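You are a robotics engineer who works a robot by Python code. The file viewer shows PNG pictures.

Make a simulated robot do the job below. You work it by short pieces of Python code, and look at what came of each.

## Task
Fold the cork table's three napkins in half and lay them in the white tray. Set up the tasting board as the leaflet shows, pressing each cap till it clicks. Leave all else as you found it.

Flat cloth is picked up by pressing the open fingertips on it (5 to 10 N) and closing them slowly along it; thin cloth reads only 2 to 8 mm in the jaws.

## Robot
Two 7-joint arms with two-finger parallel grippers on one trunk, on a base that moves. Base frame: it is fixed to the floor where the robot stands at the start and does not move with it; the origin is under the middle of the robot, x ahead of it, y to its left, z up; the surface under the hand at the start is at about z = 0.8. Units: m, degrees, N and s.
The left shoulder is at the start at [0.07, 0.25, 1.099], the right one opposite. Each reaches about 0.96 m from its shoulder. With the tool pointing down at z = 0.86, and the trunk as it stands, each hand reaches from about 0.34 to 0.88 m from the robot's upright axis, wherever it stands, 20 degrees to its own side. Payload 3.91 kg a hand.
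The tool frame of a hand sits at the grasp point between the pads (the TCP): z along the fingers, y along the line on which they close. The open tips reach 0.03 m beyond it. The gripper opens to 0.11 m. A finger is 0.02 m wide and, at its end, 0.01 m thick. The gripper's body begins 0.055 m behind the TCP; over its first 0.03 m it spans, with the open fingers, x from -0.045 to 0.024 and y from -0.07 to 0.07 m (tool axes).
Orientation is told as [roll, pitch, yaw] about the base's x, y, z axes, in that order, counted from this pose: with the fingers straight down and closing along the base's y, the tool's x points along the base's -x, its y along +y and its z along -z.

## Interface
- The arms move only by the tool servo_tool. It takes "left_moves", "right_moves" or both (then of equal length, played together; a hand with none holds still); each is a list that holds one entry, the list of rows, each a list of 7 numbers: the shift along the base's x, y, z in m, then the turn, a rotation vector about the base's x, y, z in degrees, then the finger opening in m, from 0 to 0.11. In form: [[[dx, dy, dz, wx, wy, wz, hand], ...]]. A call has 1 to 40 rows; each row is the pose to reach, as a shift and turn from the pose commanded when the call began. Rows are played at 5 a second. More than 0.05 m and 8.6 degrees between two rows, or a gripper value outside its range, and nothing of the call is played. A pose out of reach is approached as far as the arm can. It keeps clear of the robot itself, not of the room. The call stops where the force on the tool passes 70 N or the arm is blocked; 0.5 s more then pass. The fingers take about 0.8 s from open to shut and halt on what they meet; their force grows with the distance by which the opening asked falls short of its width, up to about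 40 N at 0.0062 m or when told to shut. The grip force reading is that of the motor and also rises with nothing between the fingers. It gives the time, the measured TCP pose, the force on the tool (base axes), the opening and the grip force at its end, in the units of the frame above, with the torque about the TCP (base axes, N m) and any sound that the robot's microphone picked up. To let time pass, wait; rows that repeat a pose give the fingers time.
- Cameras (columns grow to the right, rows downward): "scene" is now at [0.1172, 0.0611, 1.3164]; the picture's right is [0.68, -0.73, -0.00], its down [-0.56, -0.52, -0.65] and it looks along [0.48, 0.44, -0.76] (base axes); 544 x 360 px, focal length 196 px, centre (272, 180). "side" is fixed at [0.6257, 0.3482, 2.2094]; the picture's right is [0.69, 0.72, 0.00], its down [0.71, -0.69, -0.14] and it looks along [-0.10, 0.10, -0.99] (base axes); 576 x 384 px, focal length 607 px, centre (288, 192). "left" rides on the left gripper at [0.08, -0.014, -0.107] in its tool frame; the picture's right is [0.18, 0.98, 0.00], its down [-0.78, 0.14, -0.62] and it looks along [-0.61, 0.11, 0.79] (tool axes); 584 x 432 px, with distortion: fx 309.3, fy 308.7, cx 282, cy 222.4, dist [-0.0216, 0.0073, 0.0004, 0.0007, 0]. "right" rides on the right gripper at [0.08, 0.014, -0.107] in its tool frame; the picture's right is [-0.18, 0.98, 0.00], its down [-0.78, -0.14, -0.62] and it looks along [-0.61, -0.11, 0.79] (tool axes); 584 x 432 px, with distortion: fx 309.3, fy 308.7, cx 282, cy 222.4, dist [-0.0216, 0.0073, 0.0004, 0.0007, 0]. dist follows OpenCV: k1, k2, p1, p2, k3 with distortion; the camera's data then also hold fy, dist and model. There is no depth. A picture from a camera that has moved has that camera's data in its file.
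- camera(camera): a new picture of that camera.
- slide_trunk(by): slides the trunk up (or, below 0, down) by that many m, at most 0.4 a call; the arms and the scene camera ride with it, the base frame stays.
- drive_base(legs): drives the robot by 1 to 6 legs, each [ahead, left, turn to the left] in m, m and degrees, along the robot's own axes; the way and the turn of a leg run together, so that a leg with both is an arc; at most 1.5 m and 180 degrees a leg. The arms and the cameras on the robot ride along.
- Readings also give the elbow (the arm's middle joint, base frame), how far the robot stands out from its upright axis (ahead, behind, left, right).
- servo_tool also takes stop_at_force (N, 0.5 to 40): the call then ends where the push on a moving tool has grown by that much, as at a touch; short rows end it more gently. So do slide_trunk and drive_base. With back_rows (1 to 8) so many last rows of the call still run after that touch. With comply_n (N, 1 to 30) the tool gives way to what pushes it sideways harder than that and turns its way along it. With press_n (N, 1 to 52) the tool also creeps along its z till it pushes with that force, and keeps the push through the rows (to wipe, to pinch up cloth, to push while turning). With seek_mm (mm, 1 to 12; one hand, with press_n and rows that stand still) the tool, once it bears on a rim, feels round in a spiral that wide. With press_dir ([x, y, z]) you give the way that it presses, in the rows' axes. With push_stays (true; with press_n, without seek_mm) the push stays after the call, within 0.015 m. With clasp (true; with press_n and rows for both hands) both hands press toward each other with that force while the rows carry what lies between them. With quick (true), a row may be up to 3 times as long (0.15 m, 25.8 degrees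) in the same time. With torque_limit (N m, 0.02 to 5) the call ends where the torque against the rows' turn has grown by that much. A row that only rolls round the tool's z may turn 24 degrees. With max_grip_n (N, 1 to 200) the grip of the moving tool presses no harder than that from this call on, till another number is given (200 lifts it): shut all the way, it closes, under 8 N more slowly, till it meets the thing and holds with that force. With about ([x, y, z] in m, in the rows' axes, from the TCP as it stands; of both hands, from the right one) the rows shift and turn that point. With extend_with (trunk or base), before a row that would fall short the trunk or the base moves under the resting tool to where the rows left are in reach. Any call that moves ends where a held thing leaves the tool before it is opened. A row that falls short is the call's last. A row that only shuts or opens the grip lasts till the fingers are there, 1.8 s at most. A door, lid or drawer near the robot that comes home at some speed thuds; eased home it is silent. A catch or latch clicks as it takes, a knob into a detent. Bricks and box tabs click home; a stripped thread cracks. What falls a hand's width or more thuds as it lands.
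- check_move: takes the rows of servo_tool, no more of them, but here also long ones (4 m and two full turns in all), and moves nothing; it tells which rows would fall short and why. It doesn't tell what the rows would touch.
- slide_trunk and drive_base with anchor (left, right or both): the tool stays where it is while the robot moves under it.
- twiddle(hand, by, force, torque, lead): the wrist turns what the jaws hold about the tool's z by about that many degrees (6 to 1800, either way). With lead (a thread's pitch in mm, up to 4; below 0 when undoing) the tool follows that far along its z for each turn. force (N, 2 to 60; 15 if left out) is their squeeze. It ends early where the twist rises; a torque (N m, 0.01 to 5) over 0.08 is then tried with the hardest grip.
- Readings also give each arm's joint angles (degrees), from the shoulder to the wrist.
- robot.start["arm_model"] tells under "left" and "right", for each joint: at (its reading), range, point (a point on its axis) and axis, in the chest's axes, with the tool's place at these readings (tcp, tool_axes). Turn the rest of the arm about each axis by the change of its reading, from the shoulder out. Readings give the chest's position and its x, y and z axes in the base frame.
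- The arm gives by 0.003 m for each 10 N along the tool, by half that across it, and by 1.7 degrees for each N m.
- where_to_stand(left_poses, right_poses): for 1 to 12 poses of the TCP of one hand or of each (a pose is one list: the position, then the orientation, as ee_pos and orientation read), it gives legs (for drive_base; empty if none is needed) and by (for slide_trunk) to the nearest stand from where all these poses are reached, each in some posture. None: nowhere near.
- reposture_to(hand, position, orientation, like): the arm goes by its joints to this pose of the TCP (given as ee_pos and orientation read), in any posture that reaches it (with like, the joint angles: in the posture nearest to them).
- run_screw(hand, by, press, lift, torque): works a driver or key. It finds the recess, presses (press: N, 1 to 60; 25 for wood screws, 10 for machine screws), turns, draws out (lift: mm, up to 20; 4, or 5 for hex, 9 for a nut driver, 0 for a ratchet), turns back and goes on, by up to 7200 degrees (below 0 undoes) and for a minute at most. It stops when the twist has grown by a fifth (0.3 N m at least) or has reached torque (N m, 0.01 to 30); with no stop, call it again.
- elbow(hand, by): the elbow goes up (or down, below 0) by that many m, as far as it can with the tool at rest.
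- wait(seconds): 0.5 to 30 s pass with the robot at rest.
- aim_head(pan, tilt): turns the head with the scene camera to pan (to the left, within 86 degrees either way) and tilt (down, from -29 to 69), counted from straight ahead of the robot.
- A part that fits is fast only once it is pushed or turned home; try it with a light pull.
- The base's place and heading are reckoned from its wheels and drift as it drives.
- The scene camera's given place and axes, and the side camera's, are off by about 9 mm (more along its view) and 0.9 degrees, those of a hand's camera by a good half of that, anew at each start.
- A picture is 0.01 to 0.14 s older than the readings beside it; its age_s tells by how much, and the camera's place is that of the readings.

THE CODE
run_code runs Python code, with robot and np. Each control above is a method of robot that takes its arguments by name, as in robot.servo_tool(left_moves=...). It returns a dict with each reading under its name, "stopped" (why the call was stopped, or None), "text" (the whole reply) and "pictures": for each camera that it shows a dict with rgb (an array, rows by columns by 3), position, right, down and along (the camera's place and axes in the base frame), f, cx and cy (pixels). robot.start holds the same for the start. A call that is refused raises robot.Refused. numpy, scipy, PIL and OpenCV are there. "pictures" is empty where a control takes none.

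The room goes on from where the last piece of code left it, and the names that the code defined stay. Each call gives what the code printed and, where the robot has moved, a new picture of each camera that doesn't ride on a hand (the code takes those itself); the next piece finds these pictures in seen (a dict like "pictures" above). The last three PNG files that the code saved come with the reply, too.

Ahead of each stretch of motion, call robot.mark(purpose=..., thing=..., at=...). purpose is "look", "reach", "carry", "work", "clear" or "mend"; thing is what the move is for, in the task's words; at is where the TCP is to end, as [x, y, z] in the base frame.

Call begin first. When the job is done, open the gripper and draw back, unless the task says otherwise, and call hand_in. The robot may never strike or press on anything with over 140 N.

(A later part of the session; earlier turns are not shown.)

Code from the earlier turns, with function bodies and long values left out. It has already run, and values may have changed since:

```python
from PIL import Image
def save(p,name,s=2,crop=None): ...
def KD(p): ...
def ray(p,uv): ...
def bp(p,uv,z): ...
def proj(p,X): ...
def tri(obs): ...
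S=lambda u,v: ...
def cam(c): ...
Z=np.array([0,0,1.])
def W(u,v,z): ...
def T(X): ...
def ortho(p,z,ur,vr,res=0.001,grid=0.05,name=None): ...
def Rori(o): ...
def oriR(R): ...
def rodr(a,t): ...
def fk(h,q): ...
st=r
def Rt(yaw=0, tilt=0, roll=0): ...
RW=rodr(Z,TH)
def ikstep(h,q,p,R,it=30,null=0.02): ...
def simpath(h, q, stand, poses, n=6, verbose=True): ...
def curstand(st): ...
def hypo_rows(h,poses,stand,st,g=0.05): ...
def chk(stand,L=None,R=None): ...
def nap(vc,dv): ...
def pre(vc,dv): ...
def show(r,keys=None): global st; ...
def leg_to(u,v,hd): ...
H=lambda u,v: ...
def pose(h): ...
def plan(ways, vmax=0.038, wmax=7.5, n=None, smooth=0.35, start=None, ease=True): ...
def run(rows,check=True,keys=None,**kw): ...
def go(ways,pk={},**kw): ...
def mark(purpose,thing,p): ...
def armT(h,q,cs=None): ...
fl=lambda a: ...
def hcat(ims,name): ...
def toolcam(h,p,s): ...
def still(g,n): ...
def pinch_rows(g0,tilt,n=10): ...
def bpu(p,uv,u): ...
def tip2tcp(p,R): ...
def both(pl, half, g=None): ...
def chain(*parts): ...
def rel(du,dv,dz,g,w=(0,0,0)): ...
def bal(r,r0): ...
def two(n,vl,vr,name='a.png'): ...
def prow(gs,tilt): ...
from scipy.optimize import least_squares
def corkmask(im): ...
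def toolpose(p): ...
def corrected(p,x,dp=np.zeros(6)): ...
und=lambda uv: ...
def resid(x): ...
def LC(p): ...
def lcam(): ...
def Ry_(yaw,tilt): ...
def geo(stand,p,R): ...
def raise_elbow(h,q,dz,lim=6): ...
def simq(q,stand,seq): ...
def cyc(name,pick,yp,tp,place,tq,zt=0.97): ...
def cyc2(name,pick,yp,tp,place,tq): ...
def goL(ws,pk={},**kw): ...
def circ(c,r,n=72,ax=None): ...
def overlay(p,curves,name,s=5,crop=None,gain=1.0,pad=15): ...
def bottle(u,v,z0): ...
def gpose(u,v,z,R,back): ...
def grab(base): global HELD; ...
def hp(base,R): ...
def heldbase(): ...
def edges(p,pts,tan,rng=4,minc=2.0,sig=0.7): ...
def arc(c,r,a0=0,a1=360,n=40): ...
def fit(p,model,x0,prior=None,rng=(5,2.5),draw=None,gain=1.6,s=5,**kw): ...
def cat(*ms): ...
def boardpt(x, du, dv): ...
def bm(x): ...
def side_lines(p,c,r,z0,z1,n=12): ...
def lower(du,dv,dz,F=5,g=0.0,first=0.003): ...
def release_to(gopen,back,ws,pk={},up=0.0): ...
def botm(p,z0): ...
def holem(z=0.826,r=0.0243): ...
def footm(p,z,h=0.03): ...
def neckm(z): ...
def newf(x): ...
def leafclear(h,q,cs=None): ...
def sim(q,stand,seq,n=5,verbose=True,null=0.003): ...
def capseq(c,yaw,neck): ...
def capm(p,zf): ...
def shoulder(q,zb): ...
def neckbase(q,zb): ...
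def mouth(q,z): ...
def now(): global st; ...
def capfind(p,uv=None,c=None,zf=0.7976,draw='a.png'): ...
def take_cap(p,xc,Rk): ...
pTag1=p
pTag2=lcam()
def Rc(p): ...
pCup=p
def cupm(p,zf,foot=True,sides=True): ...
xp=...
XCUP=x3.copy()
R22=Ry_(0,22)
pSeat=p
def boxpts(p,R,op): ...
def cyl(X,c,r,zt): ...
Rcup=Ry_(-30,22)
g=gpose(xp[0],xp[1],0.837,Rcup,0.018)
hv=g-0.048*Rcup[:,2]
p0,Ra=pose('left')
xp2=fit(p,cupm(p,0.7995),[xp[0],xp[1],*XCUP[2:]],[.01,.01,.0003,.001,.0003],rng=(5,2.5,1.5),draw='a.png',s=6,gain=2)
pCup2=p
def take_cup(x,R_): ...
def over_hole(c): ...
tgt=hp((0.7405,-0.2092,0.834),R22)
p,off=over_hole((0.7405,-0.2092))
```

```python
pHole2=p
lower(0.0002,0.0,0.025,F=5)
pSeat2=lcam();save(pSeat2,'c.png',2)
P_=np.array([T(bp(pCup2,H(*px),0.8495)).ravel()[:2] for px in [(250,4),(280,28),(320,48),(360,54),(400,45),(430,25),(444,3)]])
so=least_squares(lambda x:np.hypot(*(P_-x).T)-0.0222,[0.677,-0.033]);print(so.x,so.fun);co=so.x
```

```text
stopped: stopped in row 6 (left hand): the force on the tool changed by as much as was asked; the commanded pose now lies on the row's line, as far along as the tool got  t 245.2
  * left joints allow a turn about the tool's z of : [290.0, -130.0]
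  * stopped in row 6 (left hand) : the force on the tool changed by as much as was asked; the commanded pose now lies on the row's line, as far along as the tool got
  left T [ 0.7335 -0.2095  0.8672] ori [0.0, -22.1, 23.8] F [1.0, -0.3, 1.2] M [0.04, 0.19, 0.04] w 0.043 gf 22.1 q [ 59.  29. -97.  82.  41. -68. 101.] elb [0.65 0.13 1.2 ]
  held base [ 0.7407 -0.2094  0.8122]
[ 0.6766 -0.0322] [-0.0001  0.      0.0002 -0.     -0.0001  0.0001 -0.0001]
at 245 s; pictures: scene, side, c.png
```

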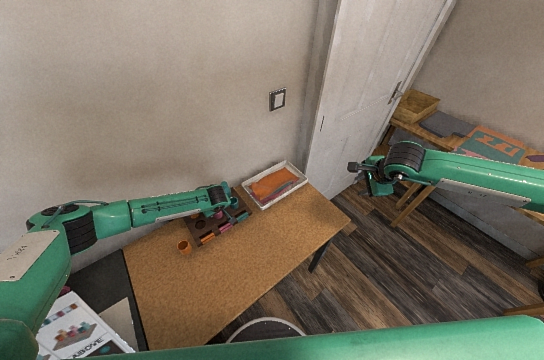

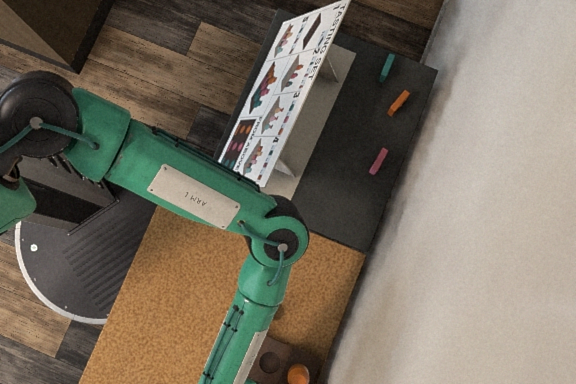

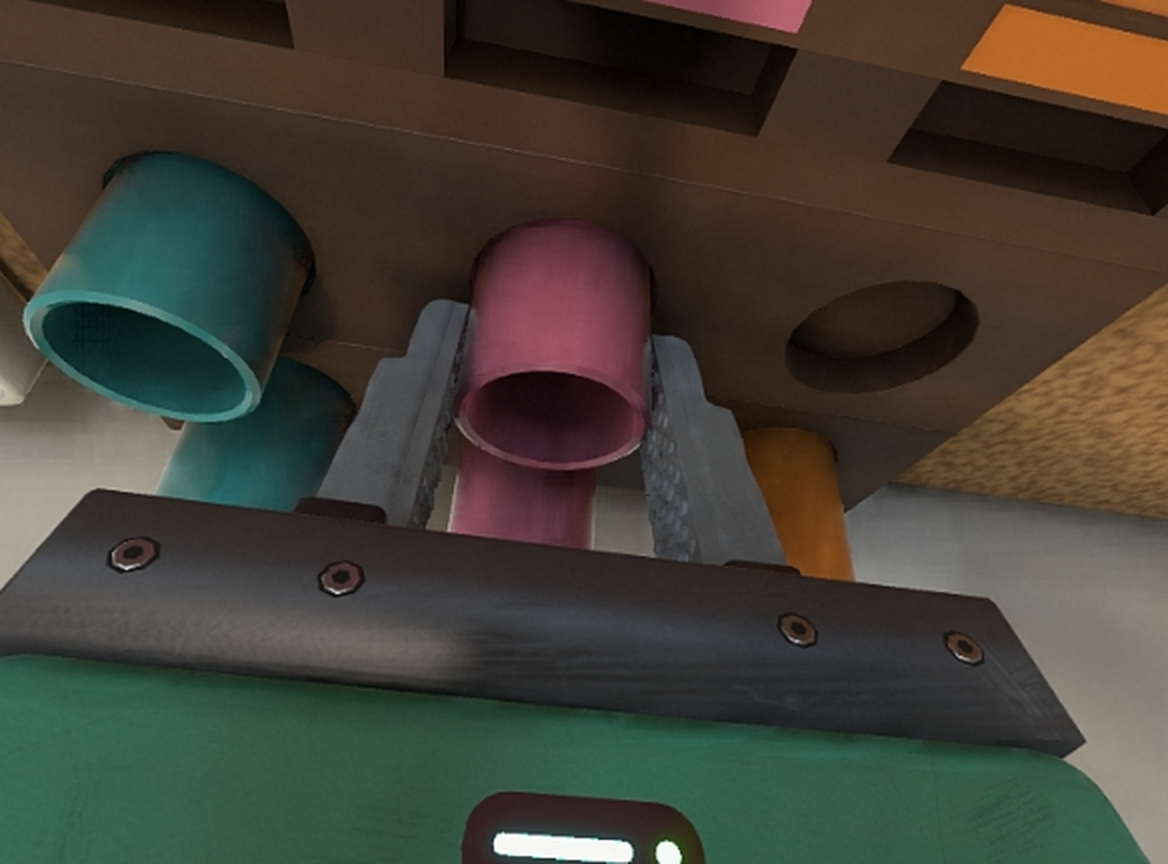

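```python
for px in [(222,3),(262,57),(425,272)]: print('board edge top',T(bp(pCup2,H(*px),0.824)))
for yw,tl in ((-30,22),(25,22),(25,15),(30,12)):
    R_=Ry_(yw,tl);g=gpose(co[0],co[1],0.837,R_,0.018);B,Fg=boxpts(g,R_,0.055);low=Fg[Fg[:,2]<0.826]
    print(yw,tl,'finger v',low[:,1].min().round(4))
    sim(st['left_joint angles'],curstand(st),[('hv',g-0.048*R_[:,2],R_),('g',g,R_),('hole',gpose(0.739,-0.124,0.85,Ry_(0,tl),0.018),Ry_(0,tl))])
    B,Fg=boxpts(gpose(0.739,-0.124,0.85,Ry_(0,tl),0.018),Ry_(0,tl),0.055);print('  bottle',cyl(B,(0.8085,-0.123),0.016,0.919))
```

```text
board edge top [ 0.688  -0.0759  0.824 ]
board edge top [ 0.6998 -0.076   0.824 ]
board edge top [ 0.7703 -0.0757  0.824 ]
-30 22 finger v -0.067
  hv      err 0.000 [  59.   59. -107.  114.   28.  -54.   83.] elb [0.63 0.33 1.27] clear [0.093 0.053 0.139 0.151 0.111]
  g       err 0.000 [  56.   55. -106.  106.   27.  -50.   84.] elb [0.63 0.31 1.25] clear [0.115 0.035 0.141 0.153 0.134]
  hole    err 0.000 [ 57.  40. -97.  90.  38. -66. 101.] elb [0.65 0.2  1.21] clear [0.087 0.047 0.177 0.194 0.097]
  bottle 0.042105397627487794
25 22 finger v -0.0682
  hv      err 0.000 [ 53.  48. -95. 108.  37. -82. 130.] elb [0.63 0.27 1.22] clear [0.082 0.063 0.22  0.197 0.112]
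  g       err 0.000 [ 50.  47. -95. 101.  35. -76. 128.] elb [0.63 0.26 1.2 ] clear [0.071 0.042 0.22  0.198 0.138]
  hole    err 0.000 [ 57.  40. -97.  90.  38. -66. 101.] elb [0.65 0.2  1.22] clear [0.073 0.051 0.234 0.221 0.097]
  bottle 0.042105397627487794
25 15 finger v -0.069
  hv      err 0.000 [ 53.  51. -93. 107.  44. -77. 125.] elb [0.63 0.28 1.23] clear [0.085 0.068 0.213 0.194 0.111]
  g       err 0.000 [ 50.  49. -93. 100.  42. -71. 123.] elb [0.63 0.27 1.21] clear [0.078 0.046 0.213 0.195 0.137]
  hole    err 0.000 [ 58.  40. -95.  88.  48. -65.  94.] elb [0.65 0.2  1.22] clear [0.079 0.054 0.228 0.221 0.094]
  bottle 0.031789834466737894
30 12 finger v -0.0684
  hv      err 0.000 [ 53.  51. -90. 106.  48. -76. 126.] elb [0.63 0.28 1.23] clear [0.084 0.069 0.213 0.196 0.11 ]
  g       err 0.000 [ 50.  49. -91.  99.  46. -71. 125.] elb [0.63 0.28 1.21] clear [0.076 0.046 0.213 0.197 0.133]
  hole    err 0.000 [ 57.  40. -94.  86.  52. -65.  91.] elb [0.65 0.2  1.22] clear [0.078 0.055 0.229 0.222 0.09 ]
  bottle 0.027332829177477907
at 245 s; pictures: none, as the robot has not moved
```

```python
Rcup=Ry_(10,20);g=gpose(co[0],co[1],0.837,Rcup,0.018);hv=g-0.048*Rcup[:,2]
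p0,Ra=pose('left')
mark('clear','pink cup',p0-0.04*Ra[:,2])
run({'left':still(0.055,1)},check=False)
mark('reach','orange cup',g)
goL([(p0-0.04*Ra[:,2],Ra,0.055),(np.array([0.687,-0.125,0.912]),Ry_(5,21),0.055),(hv,Rcup,0.055)])
p=lcam();save(p,'c.png',2)
xo=fit(p,cupm(p,0.7995),[co[0],co[1],*XCUP[2:]],[.01,.01,.0003,.001,.0003],rng=(5,2.5,1.5),draw='a.png',s=6,gain=2)
```

```text
stopped: None  t 245.8
  * left_mean force : [0.96, -0.3, 1.47]
  * right_mean force : [-0.44, 0.14, 0.73]
  * left joints allow a turn about the tool's z of : [290.0, -130.0]
  left T [ 0.7333 -0.2102  0.8674] ori [0.1, -22.1, 23.8] F [1.0, -0.4, 1.6] M [0.0, 0.2, 0.04] w 0.055 gf 0.0 q [ 59.  29. -97.  82.  41. -68. 101.] elb [0.65 0.13 1.2 ]
stopped: None  t 247.9
  * left joints allow a turn about the tool's z of : [310.0, -140.0]
  left T [ 0.6546 -0.0357  0.8989] ori [-0.2, -19.8, 34.0] F [0.6, -0.4, 1.3] M [0.02, 0.13, 0.03] w 0.055 gf 0.0 q [ 54.  52. -98. 112.  34. -75. 117.] elb [0.64 0.29 1.23]
  leaflet clearance [0.103 0.063 0.197 0.179 0.156]
  fit [ 0.6788 -0.0316  0.0224  0.0495  0.0192] n 88 / 88 mad px 0.10
at 248 s; pictures: scene, side, c.png, a.png
```

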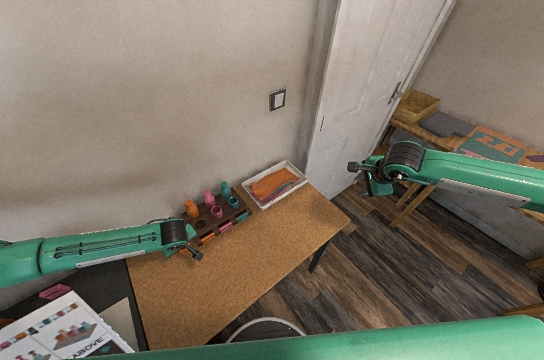

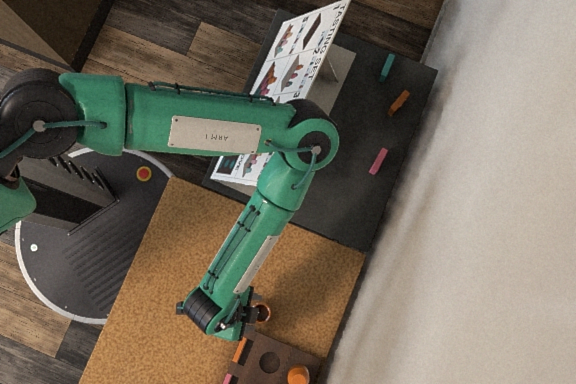

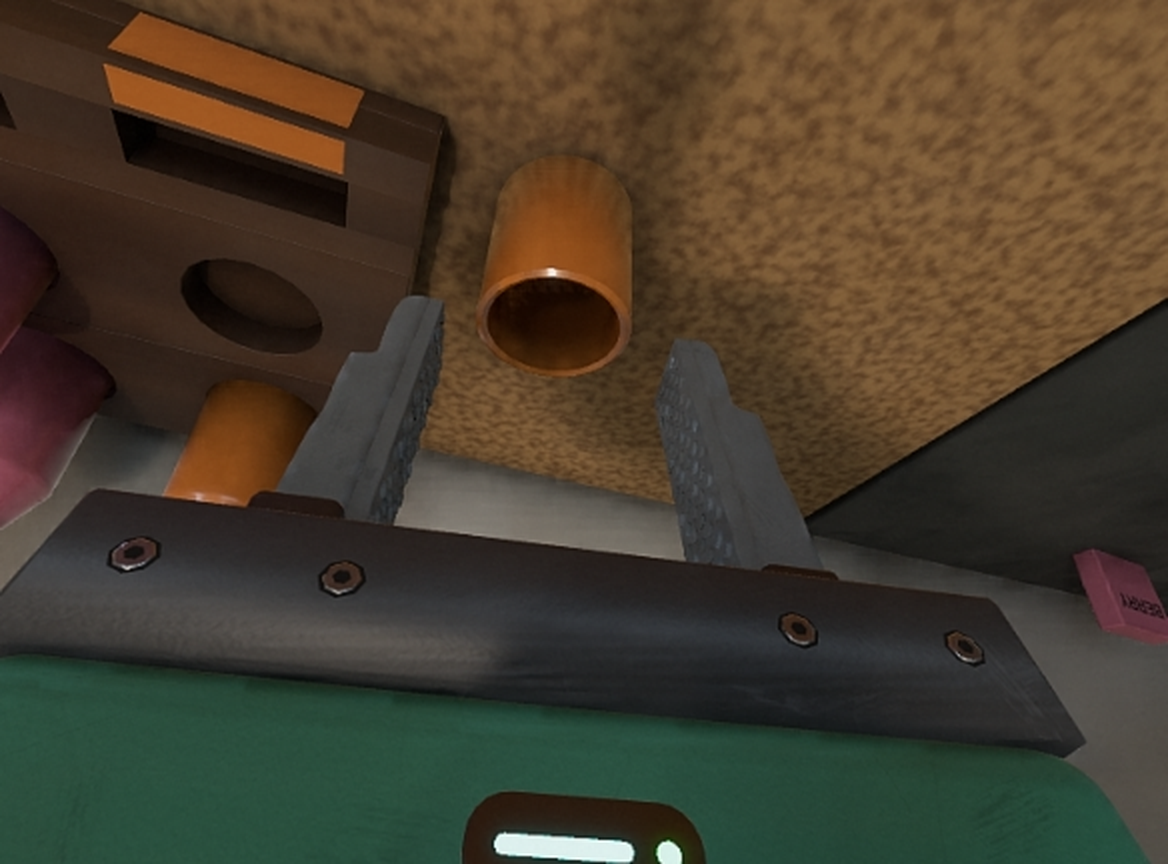

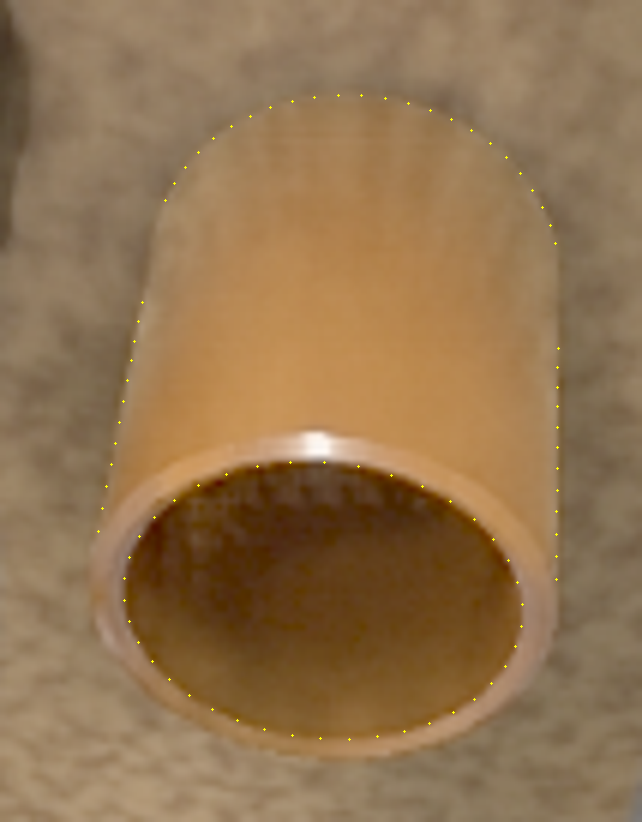

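```python
pCup3=p
x3=take_cup(xo,Rcup)
R20=Ry_(0,20)
tgt=hp((0.7397,-0.1238,0.834),R20)
mark('carry','orange cup',hp((0.74,-0.1238,0.813),R20))
goL([(hp((0.681,-0.033,0.828),Rcup),Rcup,0),(hp((0.703,-0.068,0.850),Ry_(6,20)),Ry_(6,20),0),(hp((0.735,-0.117,0.846),R20),R20,0),(tgt,R20,0)])
p,off=over_hole((0.7395,-0.1238))
```

```text
stopped: None  t 249.3
  * left joints allow a turn about the tool's z of : [310.0, -140.0]
  left T [ 0.6729 -0.0322  0.8538] ori [-0.2, -19.8, 34.0] F [0.6, -0.2, 1.3] M [-0.01, 0.13, 0.03] w 0.055 gf 0.1 q [ 52.  50. -99. 104.  33. -69. 116.] elb [0.63 0.28 1.22]
  leaflet clearance [0.088 0.044 0.197 0.192 0.154]
  fit [ 0.6789 -0.0315  0.0224  0.0501  0.0192] n 64 / 64 mad px 0.08
[ 0.0001 -0.0003  0.0178]
stopped: None  t 250.1
  * left_mean force : [0.68, -0.08, 1.17]
  * right_mean force : [-0.11, -0.08, 0.77]
  * left joints allow a turn about the tool's z of : [310.0, -140.0]
  left T [ 0.6725 -0.0325  0.8533] ori [0.2, -20.0, 33.9] F [0.7, -0.2, 1.1] M [-0.01, 0.14, 0.03] w 0.0428 gf 22.8 q [ 52.  50. -99. 104.  33. -70. 116.] elb [0.63 0.28 1.22]
  fit [ 0.6797 -0.0308  0.0225  0.0502  0.0192] n 64 / 64 mad px 0.16
held at (array([0.0115, 0.0002, 0.0531]), array([-0.342 ,  0.0033, -0.9397]))
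stopped: None  t 251.8
  * left joints allow a turn about the tool's z of : [300.0, -140.0]
  left T [ 0.7325 -0.1244  0.8884] ori [-0.1, -20.2, 24.2] F [0.6, -0.3, 0.5] M [0.0, 0.14, 0.03] w 0.0425 gf 21.8 q [ 60.  42. -97.  94.  41. -68. 101.] elb [0.66 0.21 1.23]
  leaflet clearance [0.104 0.1   0.282 0.287 0.103]
(array([ 0.74  , -0.1242,  0.8346]), array([-0.0035,  0.0049,  1.    ]))
  fit [ 0.7386 -0.1243  0.0236] n 40 / 40 mad px 0.16
  fit [ 0.7397 -0.1245  0.0224  0.0502  0.0192] n 62 / 64 mad px 0.09
offset [-0.0011  0.0001]
at 252 s; pictures: scene, side, c.png, a.png, b.png
```

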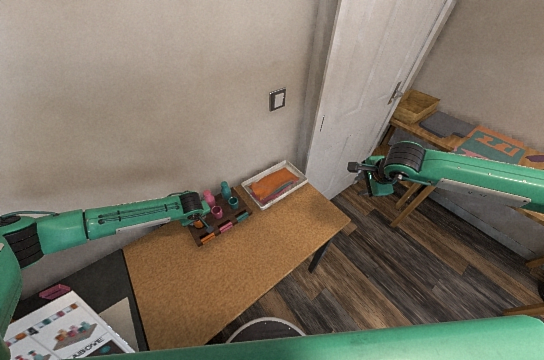

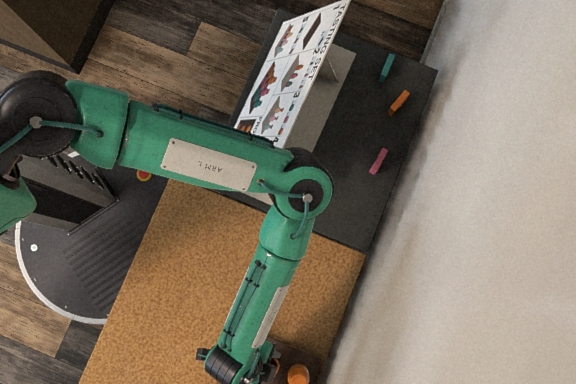

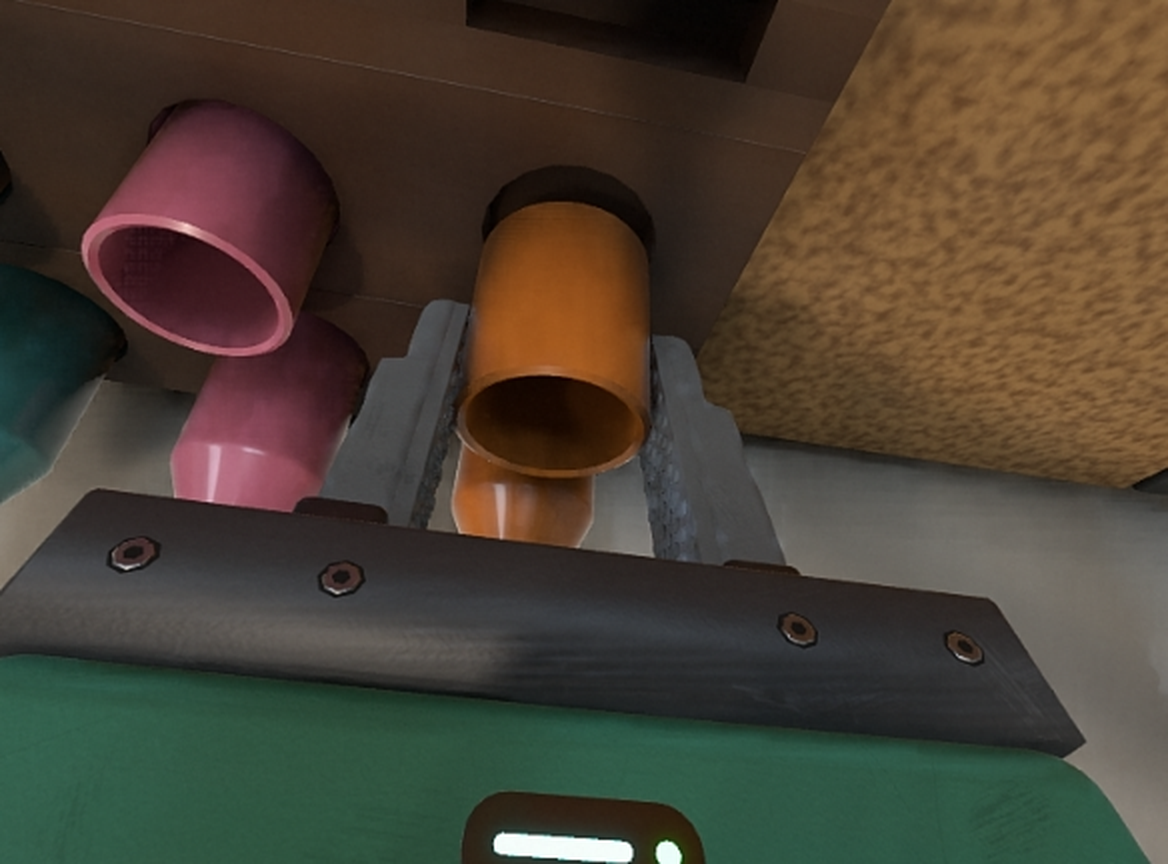

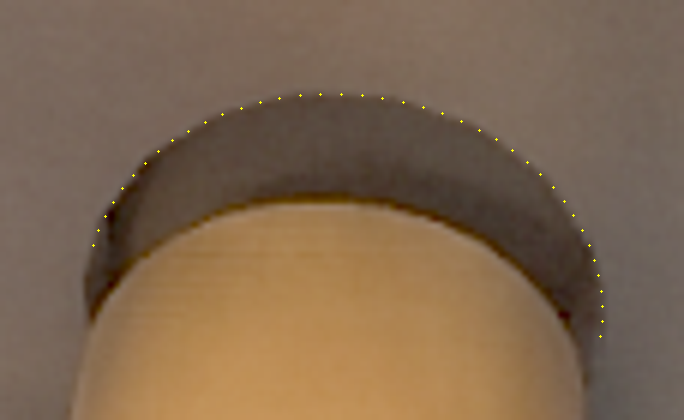

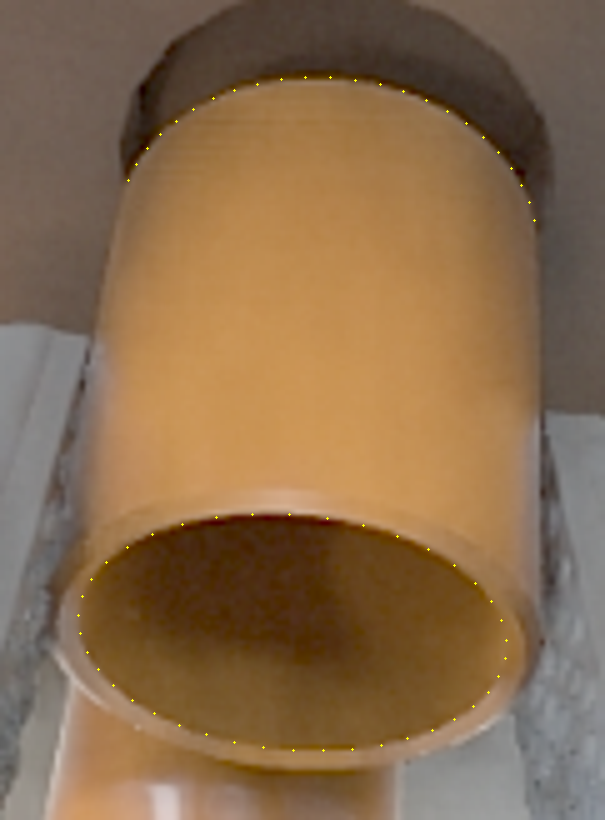

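```python
pHole3=p
lower(-0.0009,0.0001,0.026,F=5)
pSeat3=lcam();save(pSeat3,'c.png',2)
```

```text
stopped: stopped in row 6 (left hand): the force on the tool changed by as much as was asked; the commanded pose now lies on the row's line, as far along as the tool got  t 253.7
  * left joints allow a turn about the tool's z of : [300.0, -140.0]
  * stopped in row 6 (left hand) : the force on the tool changed by as much as was asked; the commanded pose now lies on the row's line, as far along as the tool got
  left T [ 0.7314 -0.1254  0.8653] ori [-0.1, -20.3, 24.1] F [1.6, 0.6, 1.3] M [0.03, 0.12, 0.02] w 0.0425 gf 22.9 q [ 58.  40. -97.  91.  40. -66. 101.] elb [0.65 0.21 1.22]
  held base [ 0.739  -0.1253  0.8115]
at 254 s; pictures: scene, side, c.png
```

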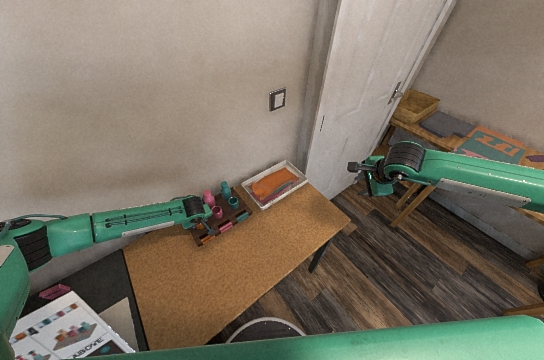

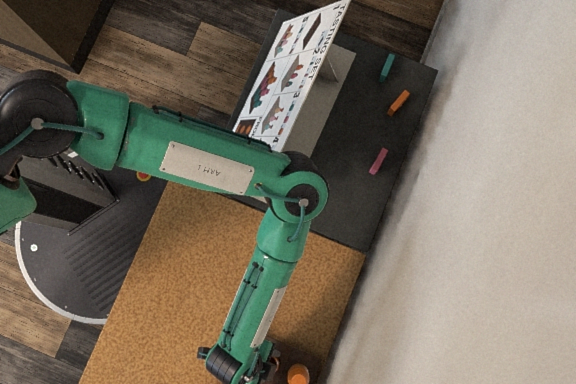

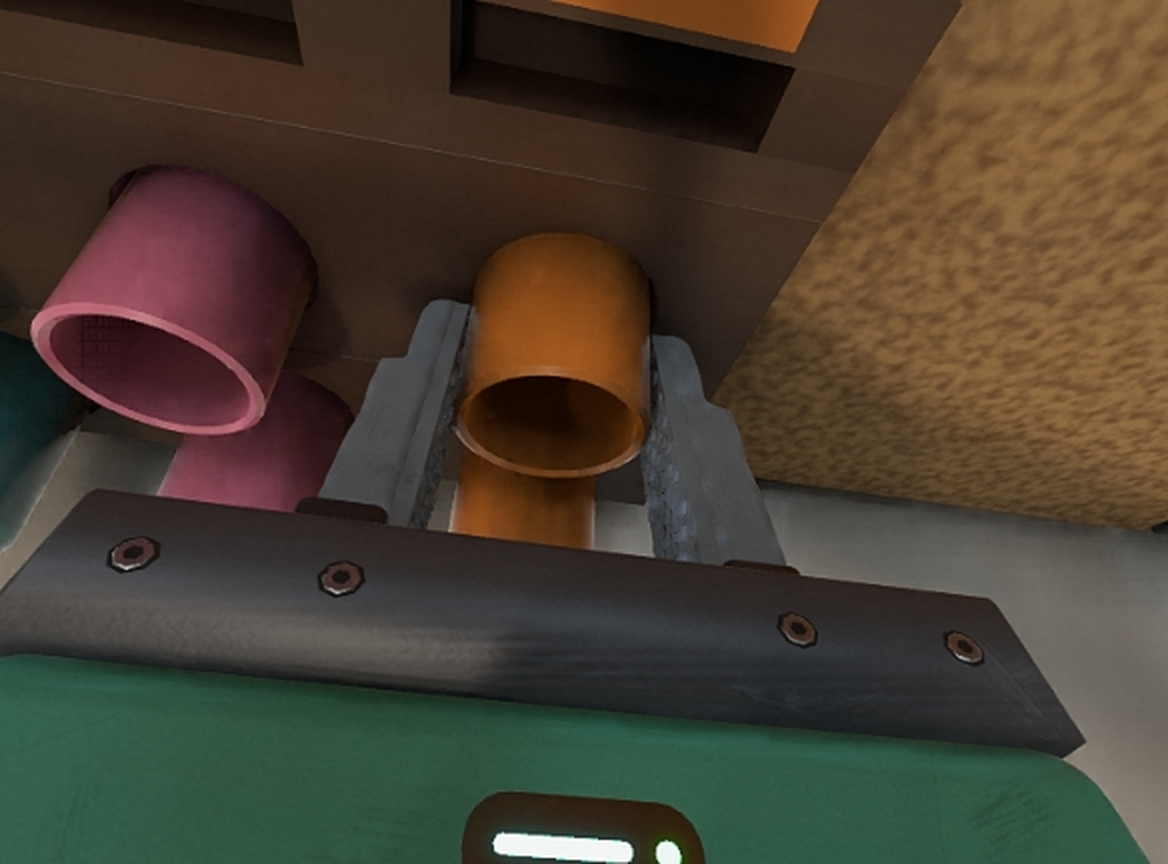

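```python
def seg(a,b,n=10,m=0.08):
    a=np.array(a,float);b=np.array(b,float);t=np.linspace(m,1-m,n)[:,None];d=(b-a)/np.linalg.norm(b-a)
    return (a+t*(b-a))@RW.T,np.tile(d,(n,1))@RW.T
def frame(x):
    a=np.radians(x[2]);return np.array([x[0],x[1],0]),np.array([np.cos(a),np.sin(a),0]),np.array([-np.sin(a),np.cos(a),0])
def slotm(z,sides='nflr'):
    def m(x):
        c,eu,ev=frame(x);c=c+z*Z;P=lambda i,j:c+i*x[4]/2*eu+j*x[3]/2*ev
        L=[]
        if 'n' in sides: L.append(seg(P(-1,-1),P(-1,1),20))
        if 'f' in sides: L.append(seg(P(1,-1),P(1,1),20))
        if 'l' in sides: L.append(seg(P(-1,1),P(1,1),8,0.15))
        if 'r' in sides: L.append(seg(P(-1,-1),P(1,-1),8,0.15))
        return cat(*L)
    return m
ims=[]
for pp,v,z in [(pSeat,-0.2945,0.8245),(pSeat,-0.2093,0.824),(pSeat2,-0.2093,0.824),(pSeat2,-0.124,0.8235),(pSeat3,-0.124,0.8235),(pCup3,-0.124,0.8235)]:
    x=fit(pp,slotm(z),[0.682,v,0,0.0585,0.0165],[.01,.01,3,.002,.002],rng=(5,3,2),draw='',s=3,gain=2.2,minc=1.0);ims.append(fit.im)
w=max(i.width for i in ims);im=Image.new('RGB',(2*w,3*max(i.height for i in ims)))
for k,i in enumerate(ims): im.paste(i,((k%2)*w,(k//2)*im.height//3))
im.save('a.png')
for nm,a,b in [('near top left',(318,218),(217,328)),('near top right',(364,258),(291,376)),('far top left',(192,316),(73,430)),('far top right',(240,343),(143,459)),('near foot left',(369,96),(312,134)),('near foot right',(407,135),(365,182))]:
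    X,e=tri([(pTag1,H(*a)),(pTag2,H(*b))]);print(nm,T(X),e)
```

```text
fit [ 0.6819 -0.2947  0.2557  0.0595  0.0164] n 50 / 56 mad px 0.05
  fit [ 0.6818 -0.2088  0.2435  0.0585  0.0165] n 43 / 56 mad px 0.04
  fit [ 0.6813 -0.2097  0.2751  0.0596  0.0164] n 46 / 56 mad px 0.06
  fit [ 0.6812 -0.1238  0.2694  0.0585  0.0166] n 43 / 56 mad px 0.05
  fit [ 0.6806 -0.1246  0.26    0.0597  0.0165] n 54 / 56 mad px 0.05
  fit [ 0.6808 -0.1257  0.3236  0.0593  0.0163] n 56 / 56 mad px 0.05
near top left [0.7819 0.5053 0.8479] [0.0001, 0.0001]
near top right [0.7704 0.5095 0.848 ] [0.0002, 0.0002]
far top left [0.7986 0.5601 0.8456] [0.0, 0.0]
far top right [0.7861 0.5625 0.8461] [0.0001, 0.0001]
near foot left [0.7819 0.509  0.7967] [0.0, 0.0]
near foot right [0.7698 0.5133 0.796 ] [0.0001, 0.0001]
at 254 s; pictures: a.png
```

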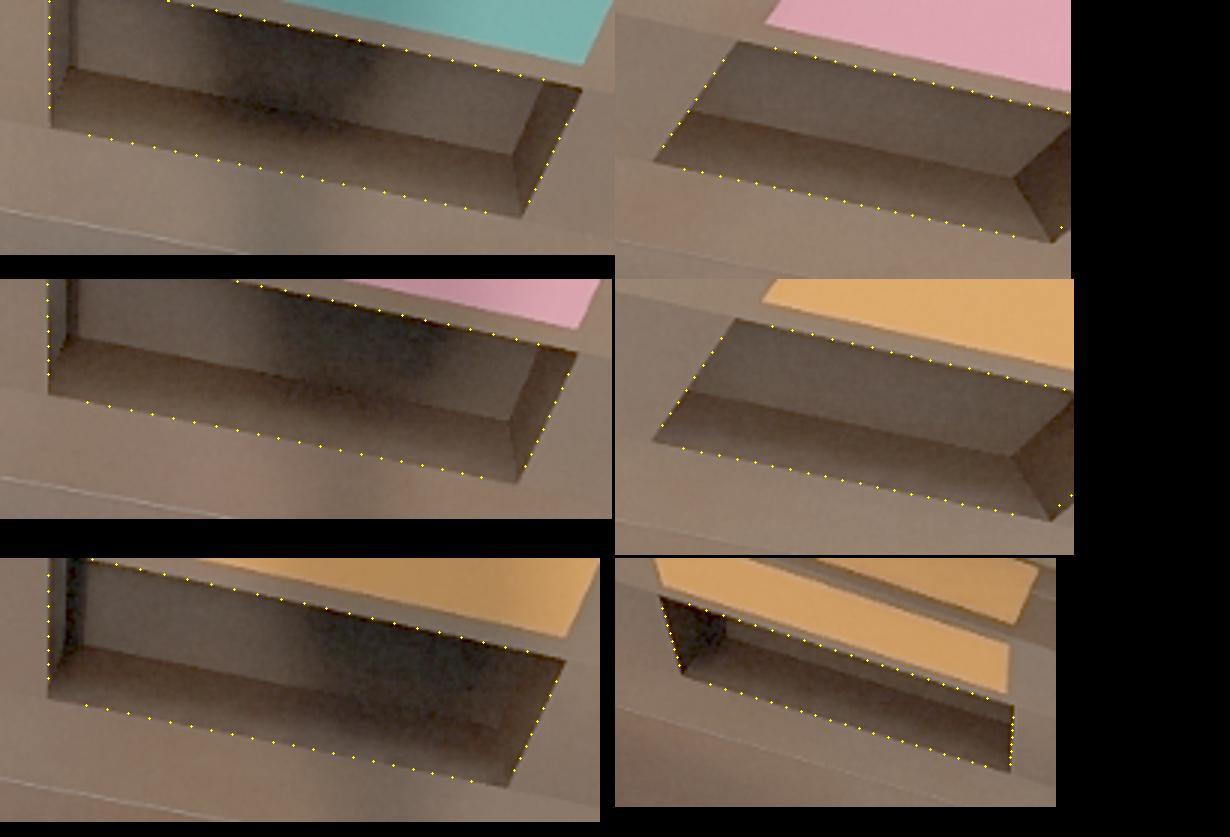

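```python
def boxm(p,zf,skip=(),inner=False,n=12,zr=None):
    o=T(p['position'])
    def edges_of(x):
        c,eu,ev=frame(x);ax=[eu,ev,np.array(Z,float)];h=[x[4]/2,x[3]/2,x[5]/2];c=c+(zf+h[2])*Z;E=[]
        for k in range(3):
            i,j=[a for a in range(3) if a!=k]
            for si in(-1,1):
                for sj in(-1,1):
                    m_=c+si*h[i]*ax[i]+sj*h[j]*ax[j];f=int((o-m_)@ax[i]*si>0)+int((o-m_)@ax[j]*sj>0)
                    E.append(((k,si,sj),f,m_-h[k]*ax[k],m_+h[k]*ax[k]))
        return E
    sel={}
    def m(x):
        E=edges_of(x)
        if not sel: sel.update({e[0]:1 for e in E if (e[1]==1 or (inner and e[1]==2)) and e[0] not in skip})
        L=[]
        for e in E:
            if e[0] in sel:
                a,b=e[2],e[3]
                if zr and e[0][0]==2: a,b=a+zr[0]*Z,a+zr[1]*Z
                L.append(seg(a,b,n if e[0][0] else 5,0.1 if e[0][0] else 0.25))
        return cat(*L)
    return m
ims=[]
for pp in (pTag1,pTag2):
    x=fit(pp,boxm(pp,0.7965),[0.784,0.536,-17,0.057,0.0135,0.05],[.01,.01,5,.003,.002,.003],rng=(8,4,2),draw='',s=4,gain=2.2,minc=1.0);ims.append(fit.im)
hcat(ims,'a.png')
ps=cam('side');ortho(ps,0.847,(0.62,0.88),(0.3,0.7),res=0.0005,name='b.png')
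print([T(bp(pCup3,H(*px),0.7975)) for px in [(1074,555),(1094,549)]],T(bp(pCup3,H(1101,630),0.8475)))
```

```text
fit [  0.7846   0.5375 -17.8932   0.0557   0.0132   0.0488] n 58 / 58 mad px 0.11
  fit [  0.7847   0.5372 -17.826    0.0556   0.0131   0.0488] n 55 / 58 mad px 0.16
[array([0.8016, 0.3719, 0.7975]), array([0.7894, 0.3731, 0.7975])] [0.8018 0.3698 0.8475]
at 254 s; pictures: a.png, b.png
```

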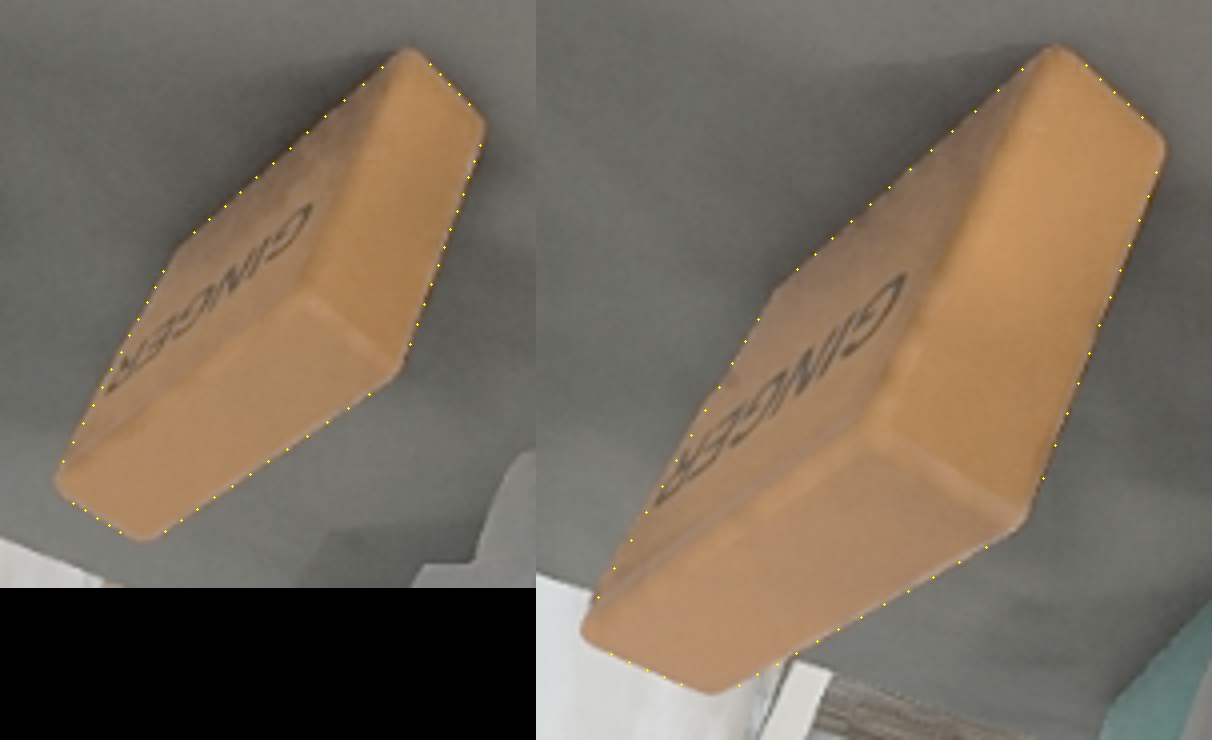

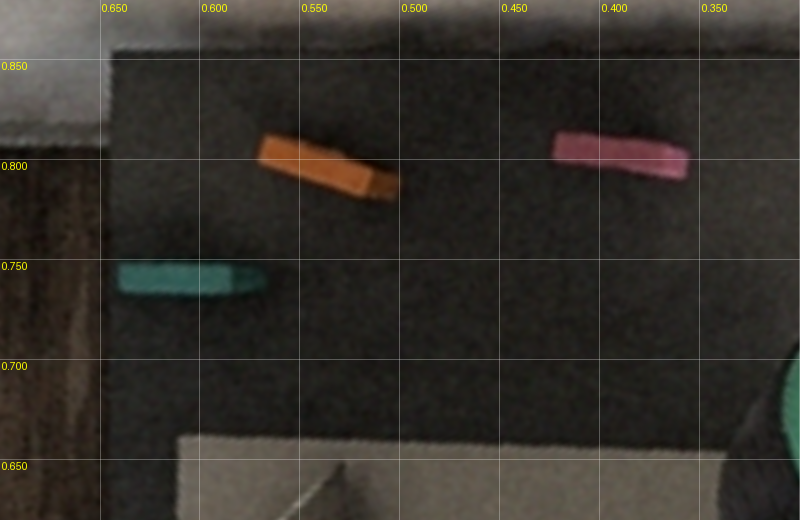

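```python
q=st['left_joint angles'];cs=curstand(st)
TAG={'pink':(0.797,0.398,-6,-0.2097),'orange':(0.7847,0.5373,-17.8,-0.1248),'teal':(0.729,0.608,0,-0.2947)}
for nm,tls in (('pink',(10,15)),('orange',(0,6,12)),('teal',(-20,-12,-5,5))):
    u,v,yw,vs=TAG[nm]
    for tl in tls:
        R_=Ry_(yw,tl);g=gpose(u,v,0.836,R_,0.019);print(nm,tl)
        Rs=Ry_(0,tl)
        sim(q,cs,[('w1',np.array([0.745,0.12,0.93]),Ry_(0,12)),('w2',np.array([0.765,0.33,0.925]),Ry_(yw,(tl+12)/2)),('hv',g-0.04*R_[:,2],R_),('g',g,R_),('up',g+[0,-0.01,0.07],R_),('b1',np.array([0.76,0.25,0.935]),Rs),('b2',np.array([0.72,-0.02,0.935]),Rs),('slot',gpose(0.681,vs,0.852,Rs,0.019),Rs)])
```

```text
86 0.038 0.036]
  b2      err 0.000 [ 61.  58. -94. 104.  55. -66.  89.] elb [0.64 0.31 1.28] clear [0.143 0.074 0.08  0.037 0.071]
  slot    err 0.000 [ 58.  29. -94.  84.  53. -70.  97.] elb [0.65 0.13 1.2 ] clear [0.091 0.103 0.227 0.222 0.112]
pink 15
  w1      err 0.000 [ 60.  74. -98. 106.  55. -54.  79.] elb [0.59 0.4  1.32] clear [0.107 0.072 0.094 0.089 0.08 ]
  w2      err 0.000 [  55.   91. -102.   96.   71.  -33.   44.] elb [0.51 0.48 1.38] clear [0.201 0.065 0.072 0.035 0.06 ]
  hv      err 0.000 [  51.   89. -105.   84.   87.  -23.   27.] elb [0.52 0.47 1.37] clear [0.247 0.055 0.077 0.047 0.043]
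  g       err 0.000 [  48.   84. -106.   77.   92.  -19.   23.] elb [0.54 0.45 1.34] clear [0.215 0.045 0.081 0.075 0.033]
  up      err 0.000 [  53.   92. -102.   87.   85.  -28.   27.] elb [0.51 0.48 1.38] clear [0.225 0.051 0.09  0.063 0.033]
  b1      err 0.000 [ 56.  87. -98. 103.  58. -42.  67.] elb [0.53 0.46 1.36] clear [0.237 0.065 0.072 0.035 0.041]
  b2      err 0.000 [ 59.  58. -94. 106.  48. -67.  93.] elb [0.63 0.32 1.27] clear [0.139 0.061 0.066 0.035 0.077]
  slot    err 0.000 [ 57.  29. -94.  86.  46. -71. 101.] elb [0.64 0.13 1.19] clear [0.083 0.096 0.223 0.22  0.118]
orange 0
  w1      err 0.000 [ 60.  74. -98. 106.  55. -54.  79.] elb [0.59 0.4  1.32] clear [0.107 0.072 0.094 0.089 0.08 ]
  w2      err 0.000 [  57.   89. -102.   92.   85.  -40.   20.] elb [0.52 0.47 1.37] clear [0.202 0.07  0.08  0.035 0.052]
  hv      err 0.000 [  48.   85. -107.   56.  129.  -43.  -32.] elb [0.54 0.46 1.35] clear [0.221 0.085 0.104 0.053 0.015]
  g       err 0.000 [  42.   79. -106.   49.  137.  -41.  -37.] elb [0.55 0.44 1.32] clear [0.185 0.065 0.127 0.081 0.015]
  up      err 0.000 [  51.   89. -104.   62.  121.  -45.  -26.] elb [0.52 0.47 1.37] clear [0.199 0.073 0.127 0.066 0.015]
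  b1      err 0.000 [ 58.  84. -97.  95.  82. -52.  47.] elb [0.55 0.45 1.35] clear [0.224 0.102 0.111 0.05  0.02 ]
  b2      err 0.000 [ 63.  57. -95.  99.  70. -66.  80.] elb [0.64 0.31 1.28] clear [0.15  0.097 0.105 0.048 0.048]
  slot    err 0.000 [ 59.  40. -96.  89.  65. -65.  88.] elb [0.65 0.21 1.23] clear [0.099 0.099 0.222 0.214 0.088]
orange 6
  w1      err 0.000 [ 60.  74. -98. 106.  55. -54.  79.] elb [0.59 0.4  1.32] clear [0.107 0.072 0.094 0.089 0.08 ]
  w2      err 0.000 [  56.   90. -102.   93.   82.  -36.   22.] elb [0.52 0.48 1.38] clear [0.202 0.068 0.077 0.034 0.051]
  hv      err 0.000 [  48.   87. -110.   60.  136.  -35.  -37.] elb [0.53 0.47 1.36] clear [0.235 0.072 0.093 0.049 0.038]
  g       err 0.000 [  43.   81. -109.   52.  146.  -33.  -43.] elb [0.54 0.45 1.33] clear [0.197 0.054 0.103 0.072 0.034]
  up      err 0.000 [  52.   91. -107.   65.  126.  -37.  -29.] elb [0.51 0.48 1.38] clear [0.211 0.061 0.106 0.057 0.034]
  b1      err 0.000 [ 57.  85. -97.  99.  73. -48.  54.] elb [0.54 0.46 1.36] clear [0.23  0.089 0.097 0.041 0.041]
  b2      err 0.000 [ 61.  57. -93. 103.  61. -66.  85.] elb [0.64 0.31 1.28] clear [0.144 0.083 0.091 0.04  0.067]
  slot    err 0.000 [ 57.  41. -95.  93.  56. -67.  94.] elb [0.65 0.21 1.22] clear [0.089 0.089 0.215 0.21  0.107]
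orange 12
  w1      err 0.000 [ 60.  74. -98. 106.  55. -54.  79.] elb [0.59 0.4  1.32] clear [0.107 0.072 0.094 0.089 0.08 ]
  w2      err 0.000 [  56.   91. -102.   94.   79.  -32.   25.] elb [0.51 0.48 1.38] clear [0.202 0.066 0.074 0.034 0.051]
  hv      err 0.000 [  50.   89. -114.   63.  147.  -27.  -46.] elb [0.52 0.47 1.37] clear [0.245 0.054 0.078 0.046 0.043]
  g       err 0.000 [  43.   83. -113.   55.  159.  -27.  -54.] elb [0.54 0.45 1.33] clear [0.206 0.041 0.079 0.065 0.035]
  up      err 0.000 [  53.   93. -110.   68.  133.  -30.  -36.] elb [0.5  0.49 1.39] clear [0.22  0.048 0.085 0.051 0.035]
  b1      err 0.000 [ 54.  86. -96. 102.  63. -44.  62.] elb [0.53 0.46 1.36] clear [0.234 0.073 0.081 0.037 0.042]
  b2      err 0.000 [ 59.  58. -92. 105.  52. -67.  90.] elb [0.63 0.32 1.27] clear [0.136 0.069 0.075 0.036 0.073]
  slot    err 0.000 [ 55.  41. -93.  95.  47. -69.  98.] elb [0.64 0.21 1.21] clear [0.078 0.077 0.209 0.207 0.114]
teal -20
  w1      err 0.000 [ 60.  74. -98. 106.  55. -54.  79.] elb [0.59 0.4  1.32] clear [0.107 0.072 0.094 0.089 0.08 ]
  w2      err 0.000 [  57.   86. -100.   86.   93.  -51.   31.] elb [0.54 0.46 1.36] clear [0.2   0.075 0.086 0.041 0.022]
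  hv      err 0.000 [  35.   68. -104.   16.  141.  -74.  -33.] elb [0.56 0.4  1.25] clear [ 0.119  0.069  0.126  0.064 -0.014]
  g       err 0.008 [ 27.  59. -99.   2. 145. -77. -37.] elb [0.55 0.38 1.19] clear [ 0.066  0.021  0.137  0.078 -0.011]
  up      err 1.015 [  -6.  -23. -114.    2.  130. -115. -134.] elb [0.16 0.02 1.03] clear [ 0.009 -0.051  0.159  0.107  0.046]
  b1      err 1.147 [ -66.  -23. -147.    2.   88. -115. -172.] elb [-0.08  0.18  1.26] clear [0.364 0.398 0.582 0.6   0.69 ]
  b2      err 1.315 [ -66.  -23. -143.    2.   56.  -42. -172.] elb [-0.08  0.18  1.25] clear [0.379 0.628 0.869 0.826 0.871]
  slot    err 1.039 [ -40.  -23.  -60.    2.  139.  -91. -172.] elb [0.01 0.12 1.1 ] clear [0.379 0.481 0.711 0.778 0.775]
teal -12
  w1      err 0.000 [ 60.  74. -98. 106.  55. -54.  79.] elb [0.59 0.4  1.32] clear [0.107 0.072 0.094 0.089 0.08 ]
  w2      err 0.000 [  57.   87. -100.   89.   89.  -47.   34.] elb [0.53 0.47 1.37] clear [0.201 0.073 0.084 0.04  0.035]
  hv      err 0.000 [  40.   79. -108.   38.  142.  -58.  -28.] elb [0.55 0.44 1.32] clear [0.186 0.076 0.113 0.054 0.019]
  g       err 0.000 [  32.   74. -106.   30.  149.  -58.  -32.] elb [0.55 0.43 1.28] clear [0.147 0.046 0.114 0.057 0.021]
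  up      err 0.000 [  44.   86. -106.   49.  133.  -57.  -22.] elb [0.53 0.47 1.35] clear [0.167 0.056 0.1   0.037 0.028]
  b1      err 0.000 [ 58.  80. -95.  88.  94. -63.  37.] elb [0.56 0.43 1.34] clear [0.208 0.098 0.107 0.045 0.001]
  b2      err 0.000 [ 63.  55. -94.  92.  85. -69.  69.] elb [0.65 0.3  1.28] clear [0.148 0.116 0.129 0.072 0.009]
  slot    err 0.000 [ 62.  15. -93.  56.  85. -70.  72.] elb [0.63 0.03 1.21] clear [0.116 0.126 0.265 0.25  0.048]
teal -5
  w1      err 0.000 [ 60.  74. -98. 106.  55. -54.  79.] elb [0.59 0.4  1.32] clear [0.107 0.072 0.094 0.089 0.08 ]
  w2      err 0.000 [  57.   88. -101.   91.   85.  -44.   38.] elb [0.52 0.47 1.37] clear [0.201 0.071 0.082 0.039 0.047]
  hv      err 0.000 [  43.   85. -112.   48.  145.  -47.  -29.] elb [0.53 0.46 1.34] clear [0.218 0.064 0.088 0.039 0.047]
  g       err 0.000 [  35.   79. -111.   41.  154.  -46.  -34.] elb [0.54 0.45 1.31] clear [0.179 0.04  0.088 0.042 0.05 ]
  up      err 0.000 [  46.   90. -108.   56.  135.  -48.  -22.] elb [0.51 0.48 1.37] clear [0.196 0.048 0.082 0.022 0.053]
  b1      err 0.000 [ 56.  82. -94.  92.  87. -57.  43.] elb [0.55 0.44 1.35] clear [0.216 0.085 0.09  0.029 0.023]
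  b2      err 0.000 [ 61.  56. -92.  97.  76. -68.  75.] elb [0.64 0.3  1.28] clear [0.144 0.105 0.116 0.057 0.031]
  slot    err 0.000 [ 61.  16. -91.  61.  74. -70.  80.] elb [0.63 0.04 1.2 ] clear [0.107 0.118 0.258 0.245 0.071]
teal 5
  w1      err 0.000 [ 60.  74. -98. 106.  55. -54.  79.] elb [0.59 0.4  1.32] clear [0.107 0.072 0.094 0.089 0.08 ]
  w2      err 0.000 [  56.   90. -101.   94.   78.  -39.   44.] elb [0.52 0.47 1.38] clear [0.201 0.068 0.078 0.038 0.057]
  hv      err 0.000 [  49.   90. -120.   58.  153.  -32.  -35.] elb [0.51 0.48 1.37] clear [0.249 0.035 0.048 0.02  0.064]
  g       err 0.003 [  39.   83. -117.   50.  164.  -32.  -43.] elb [0.53 0.46 1.33] clear [0.207 0.019 0.048 0.024 0.089]
  up      err 0.000 [  48.   95. -112.   63.  140.  -34.  -26.] elb [0.49 0.49 1.39] clear [0.222 0.025 0.051 0.008 0.089]
  b1      err 0.000 [ 50.  85. -89.  98.  74. -49.  53.] elb [0.54 0.46 1.35] clear [0.226 0.061 0.064 0.015 0.057]
  b2      err 0.000 [ 56.  57. -86. 102.  61. -69.  83.] elb [0.63 0.32 1.26] clear [0.126 0.084 0.093 0.041 0.065]
  slot    err 0.000 [ 57.  17. -87.  68.  58. -72.  88.] elb [0.62 0.05 1.18] clear [0.08  0.094 0.248 0.24  0.105]
at 254 s; pictures: none, as the robot has not moved
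```

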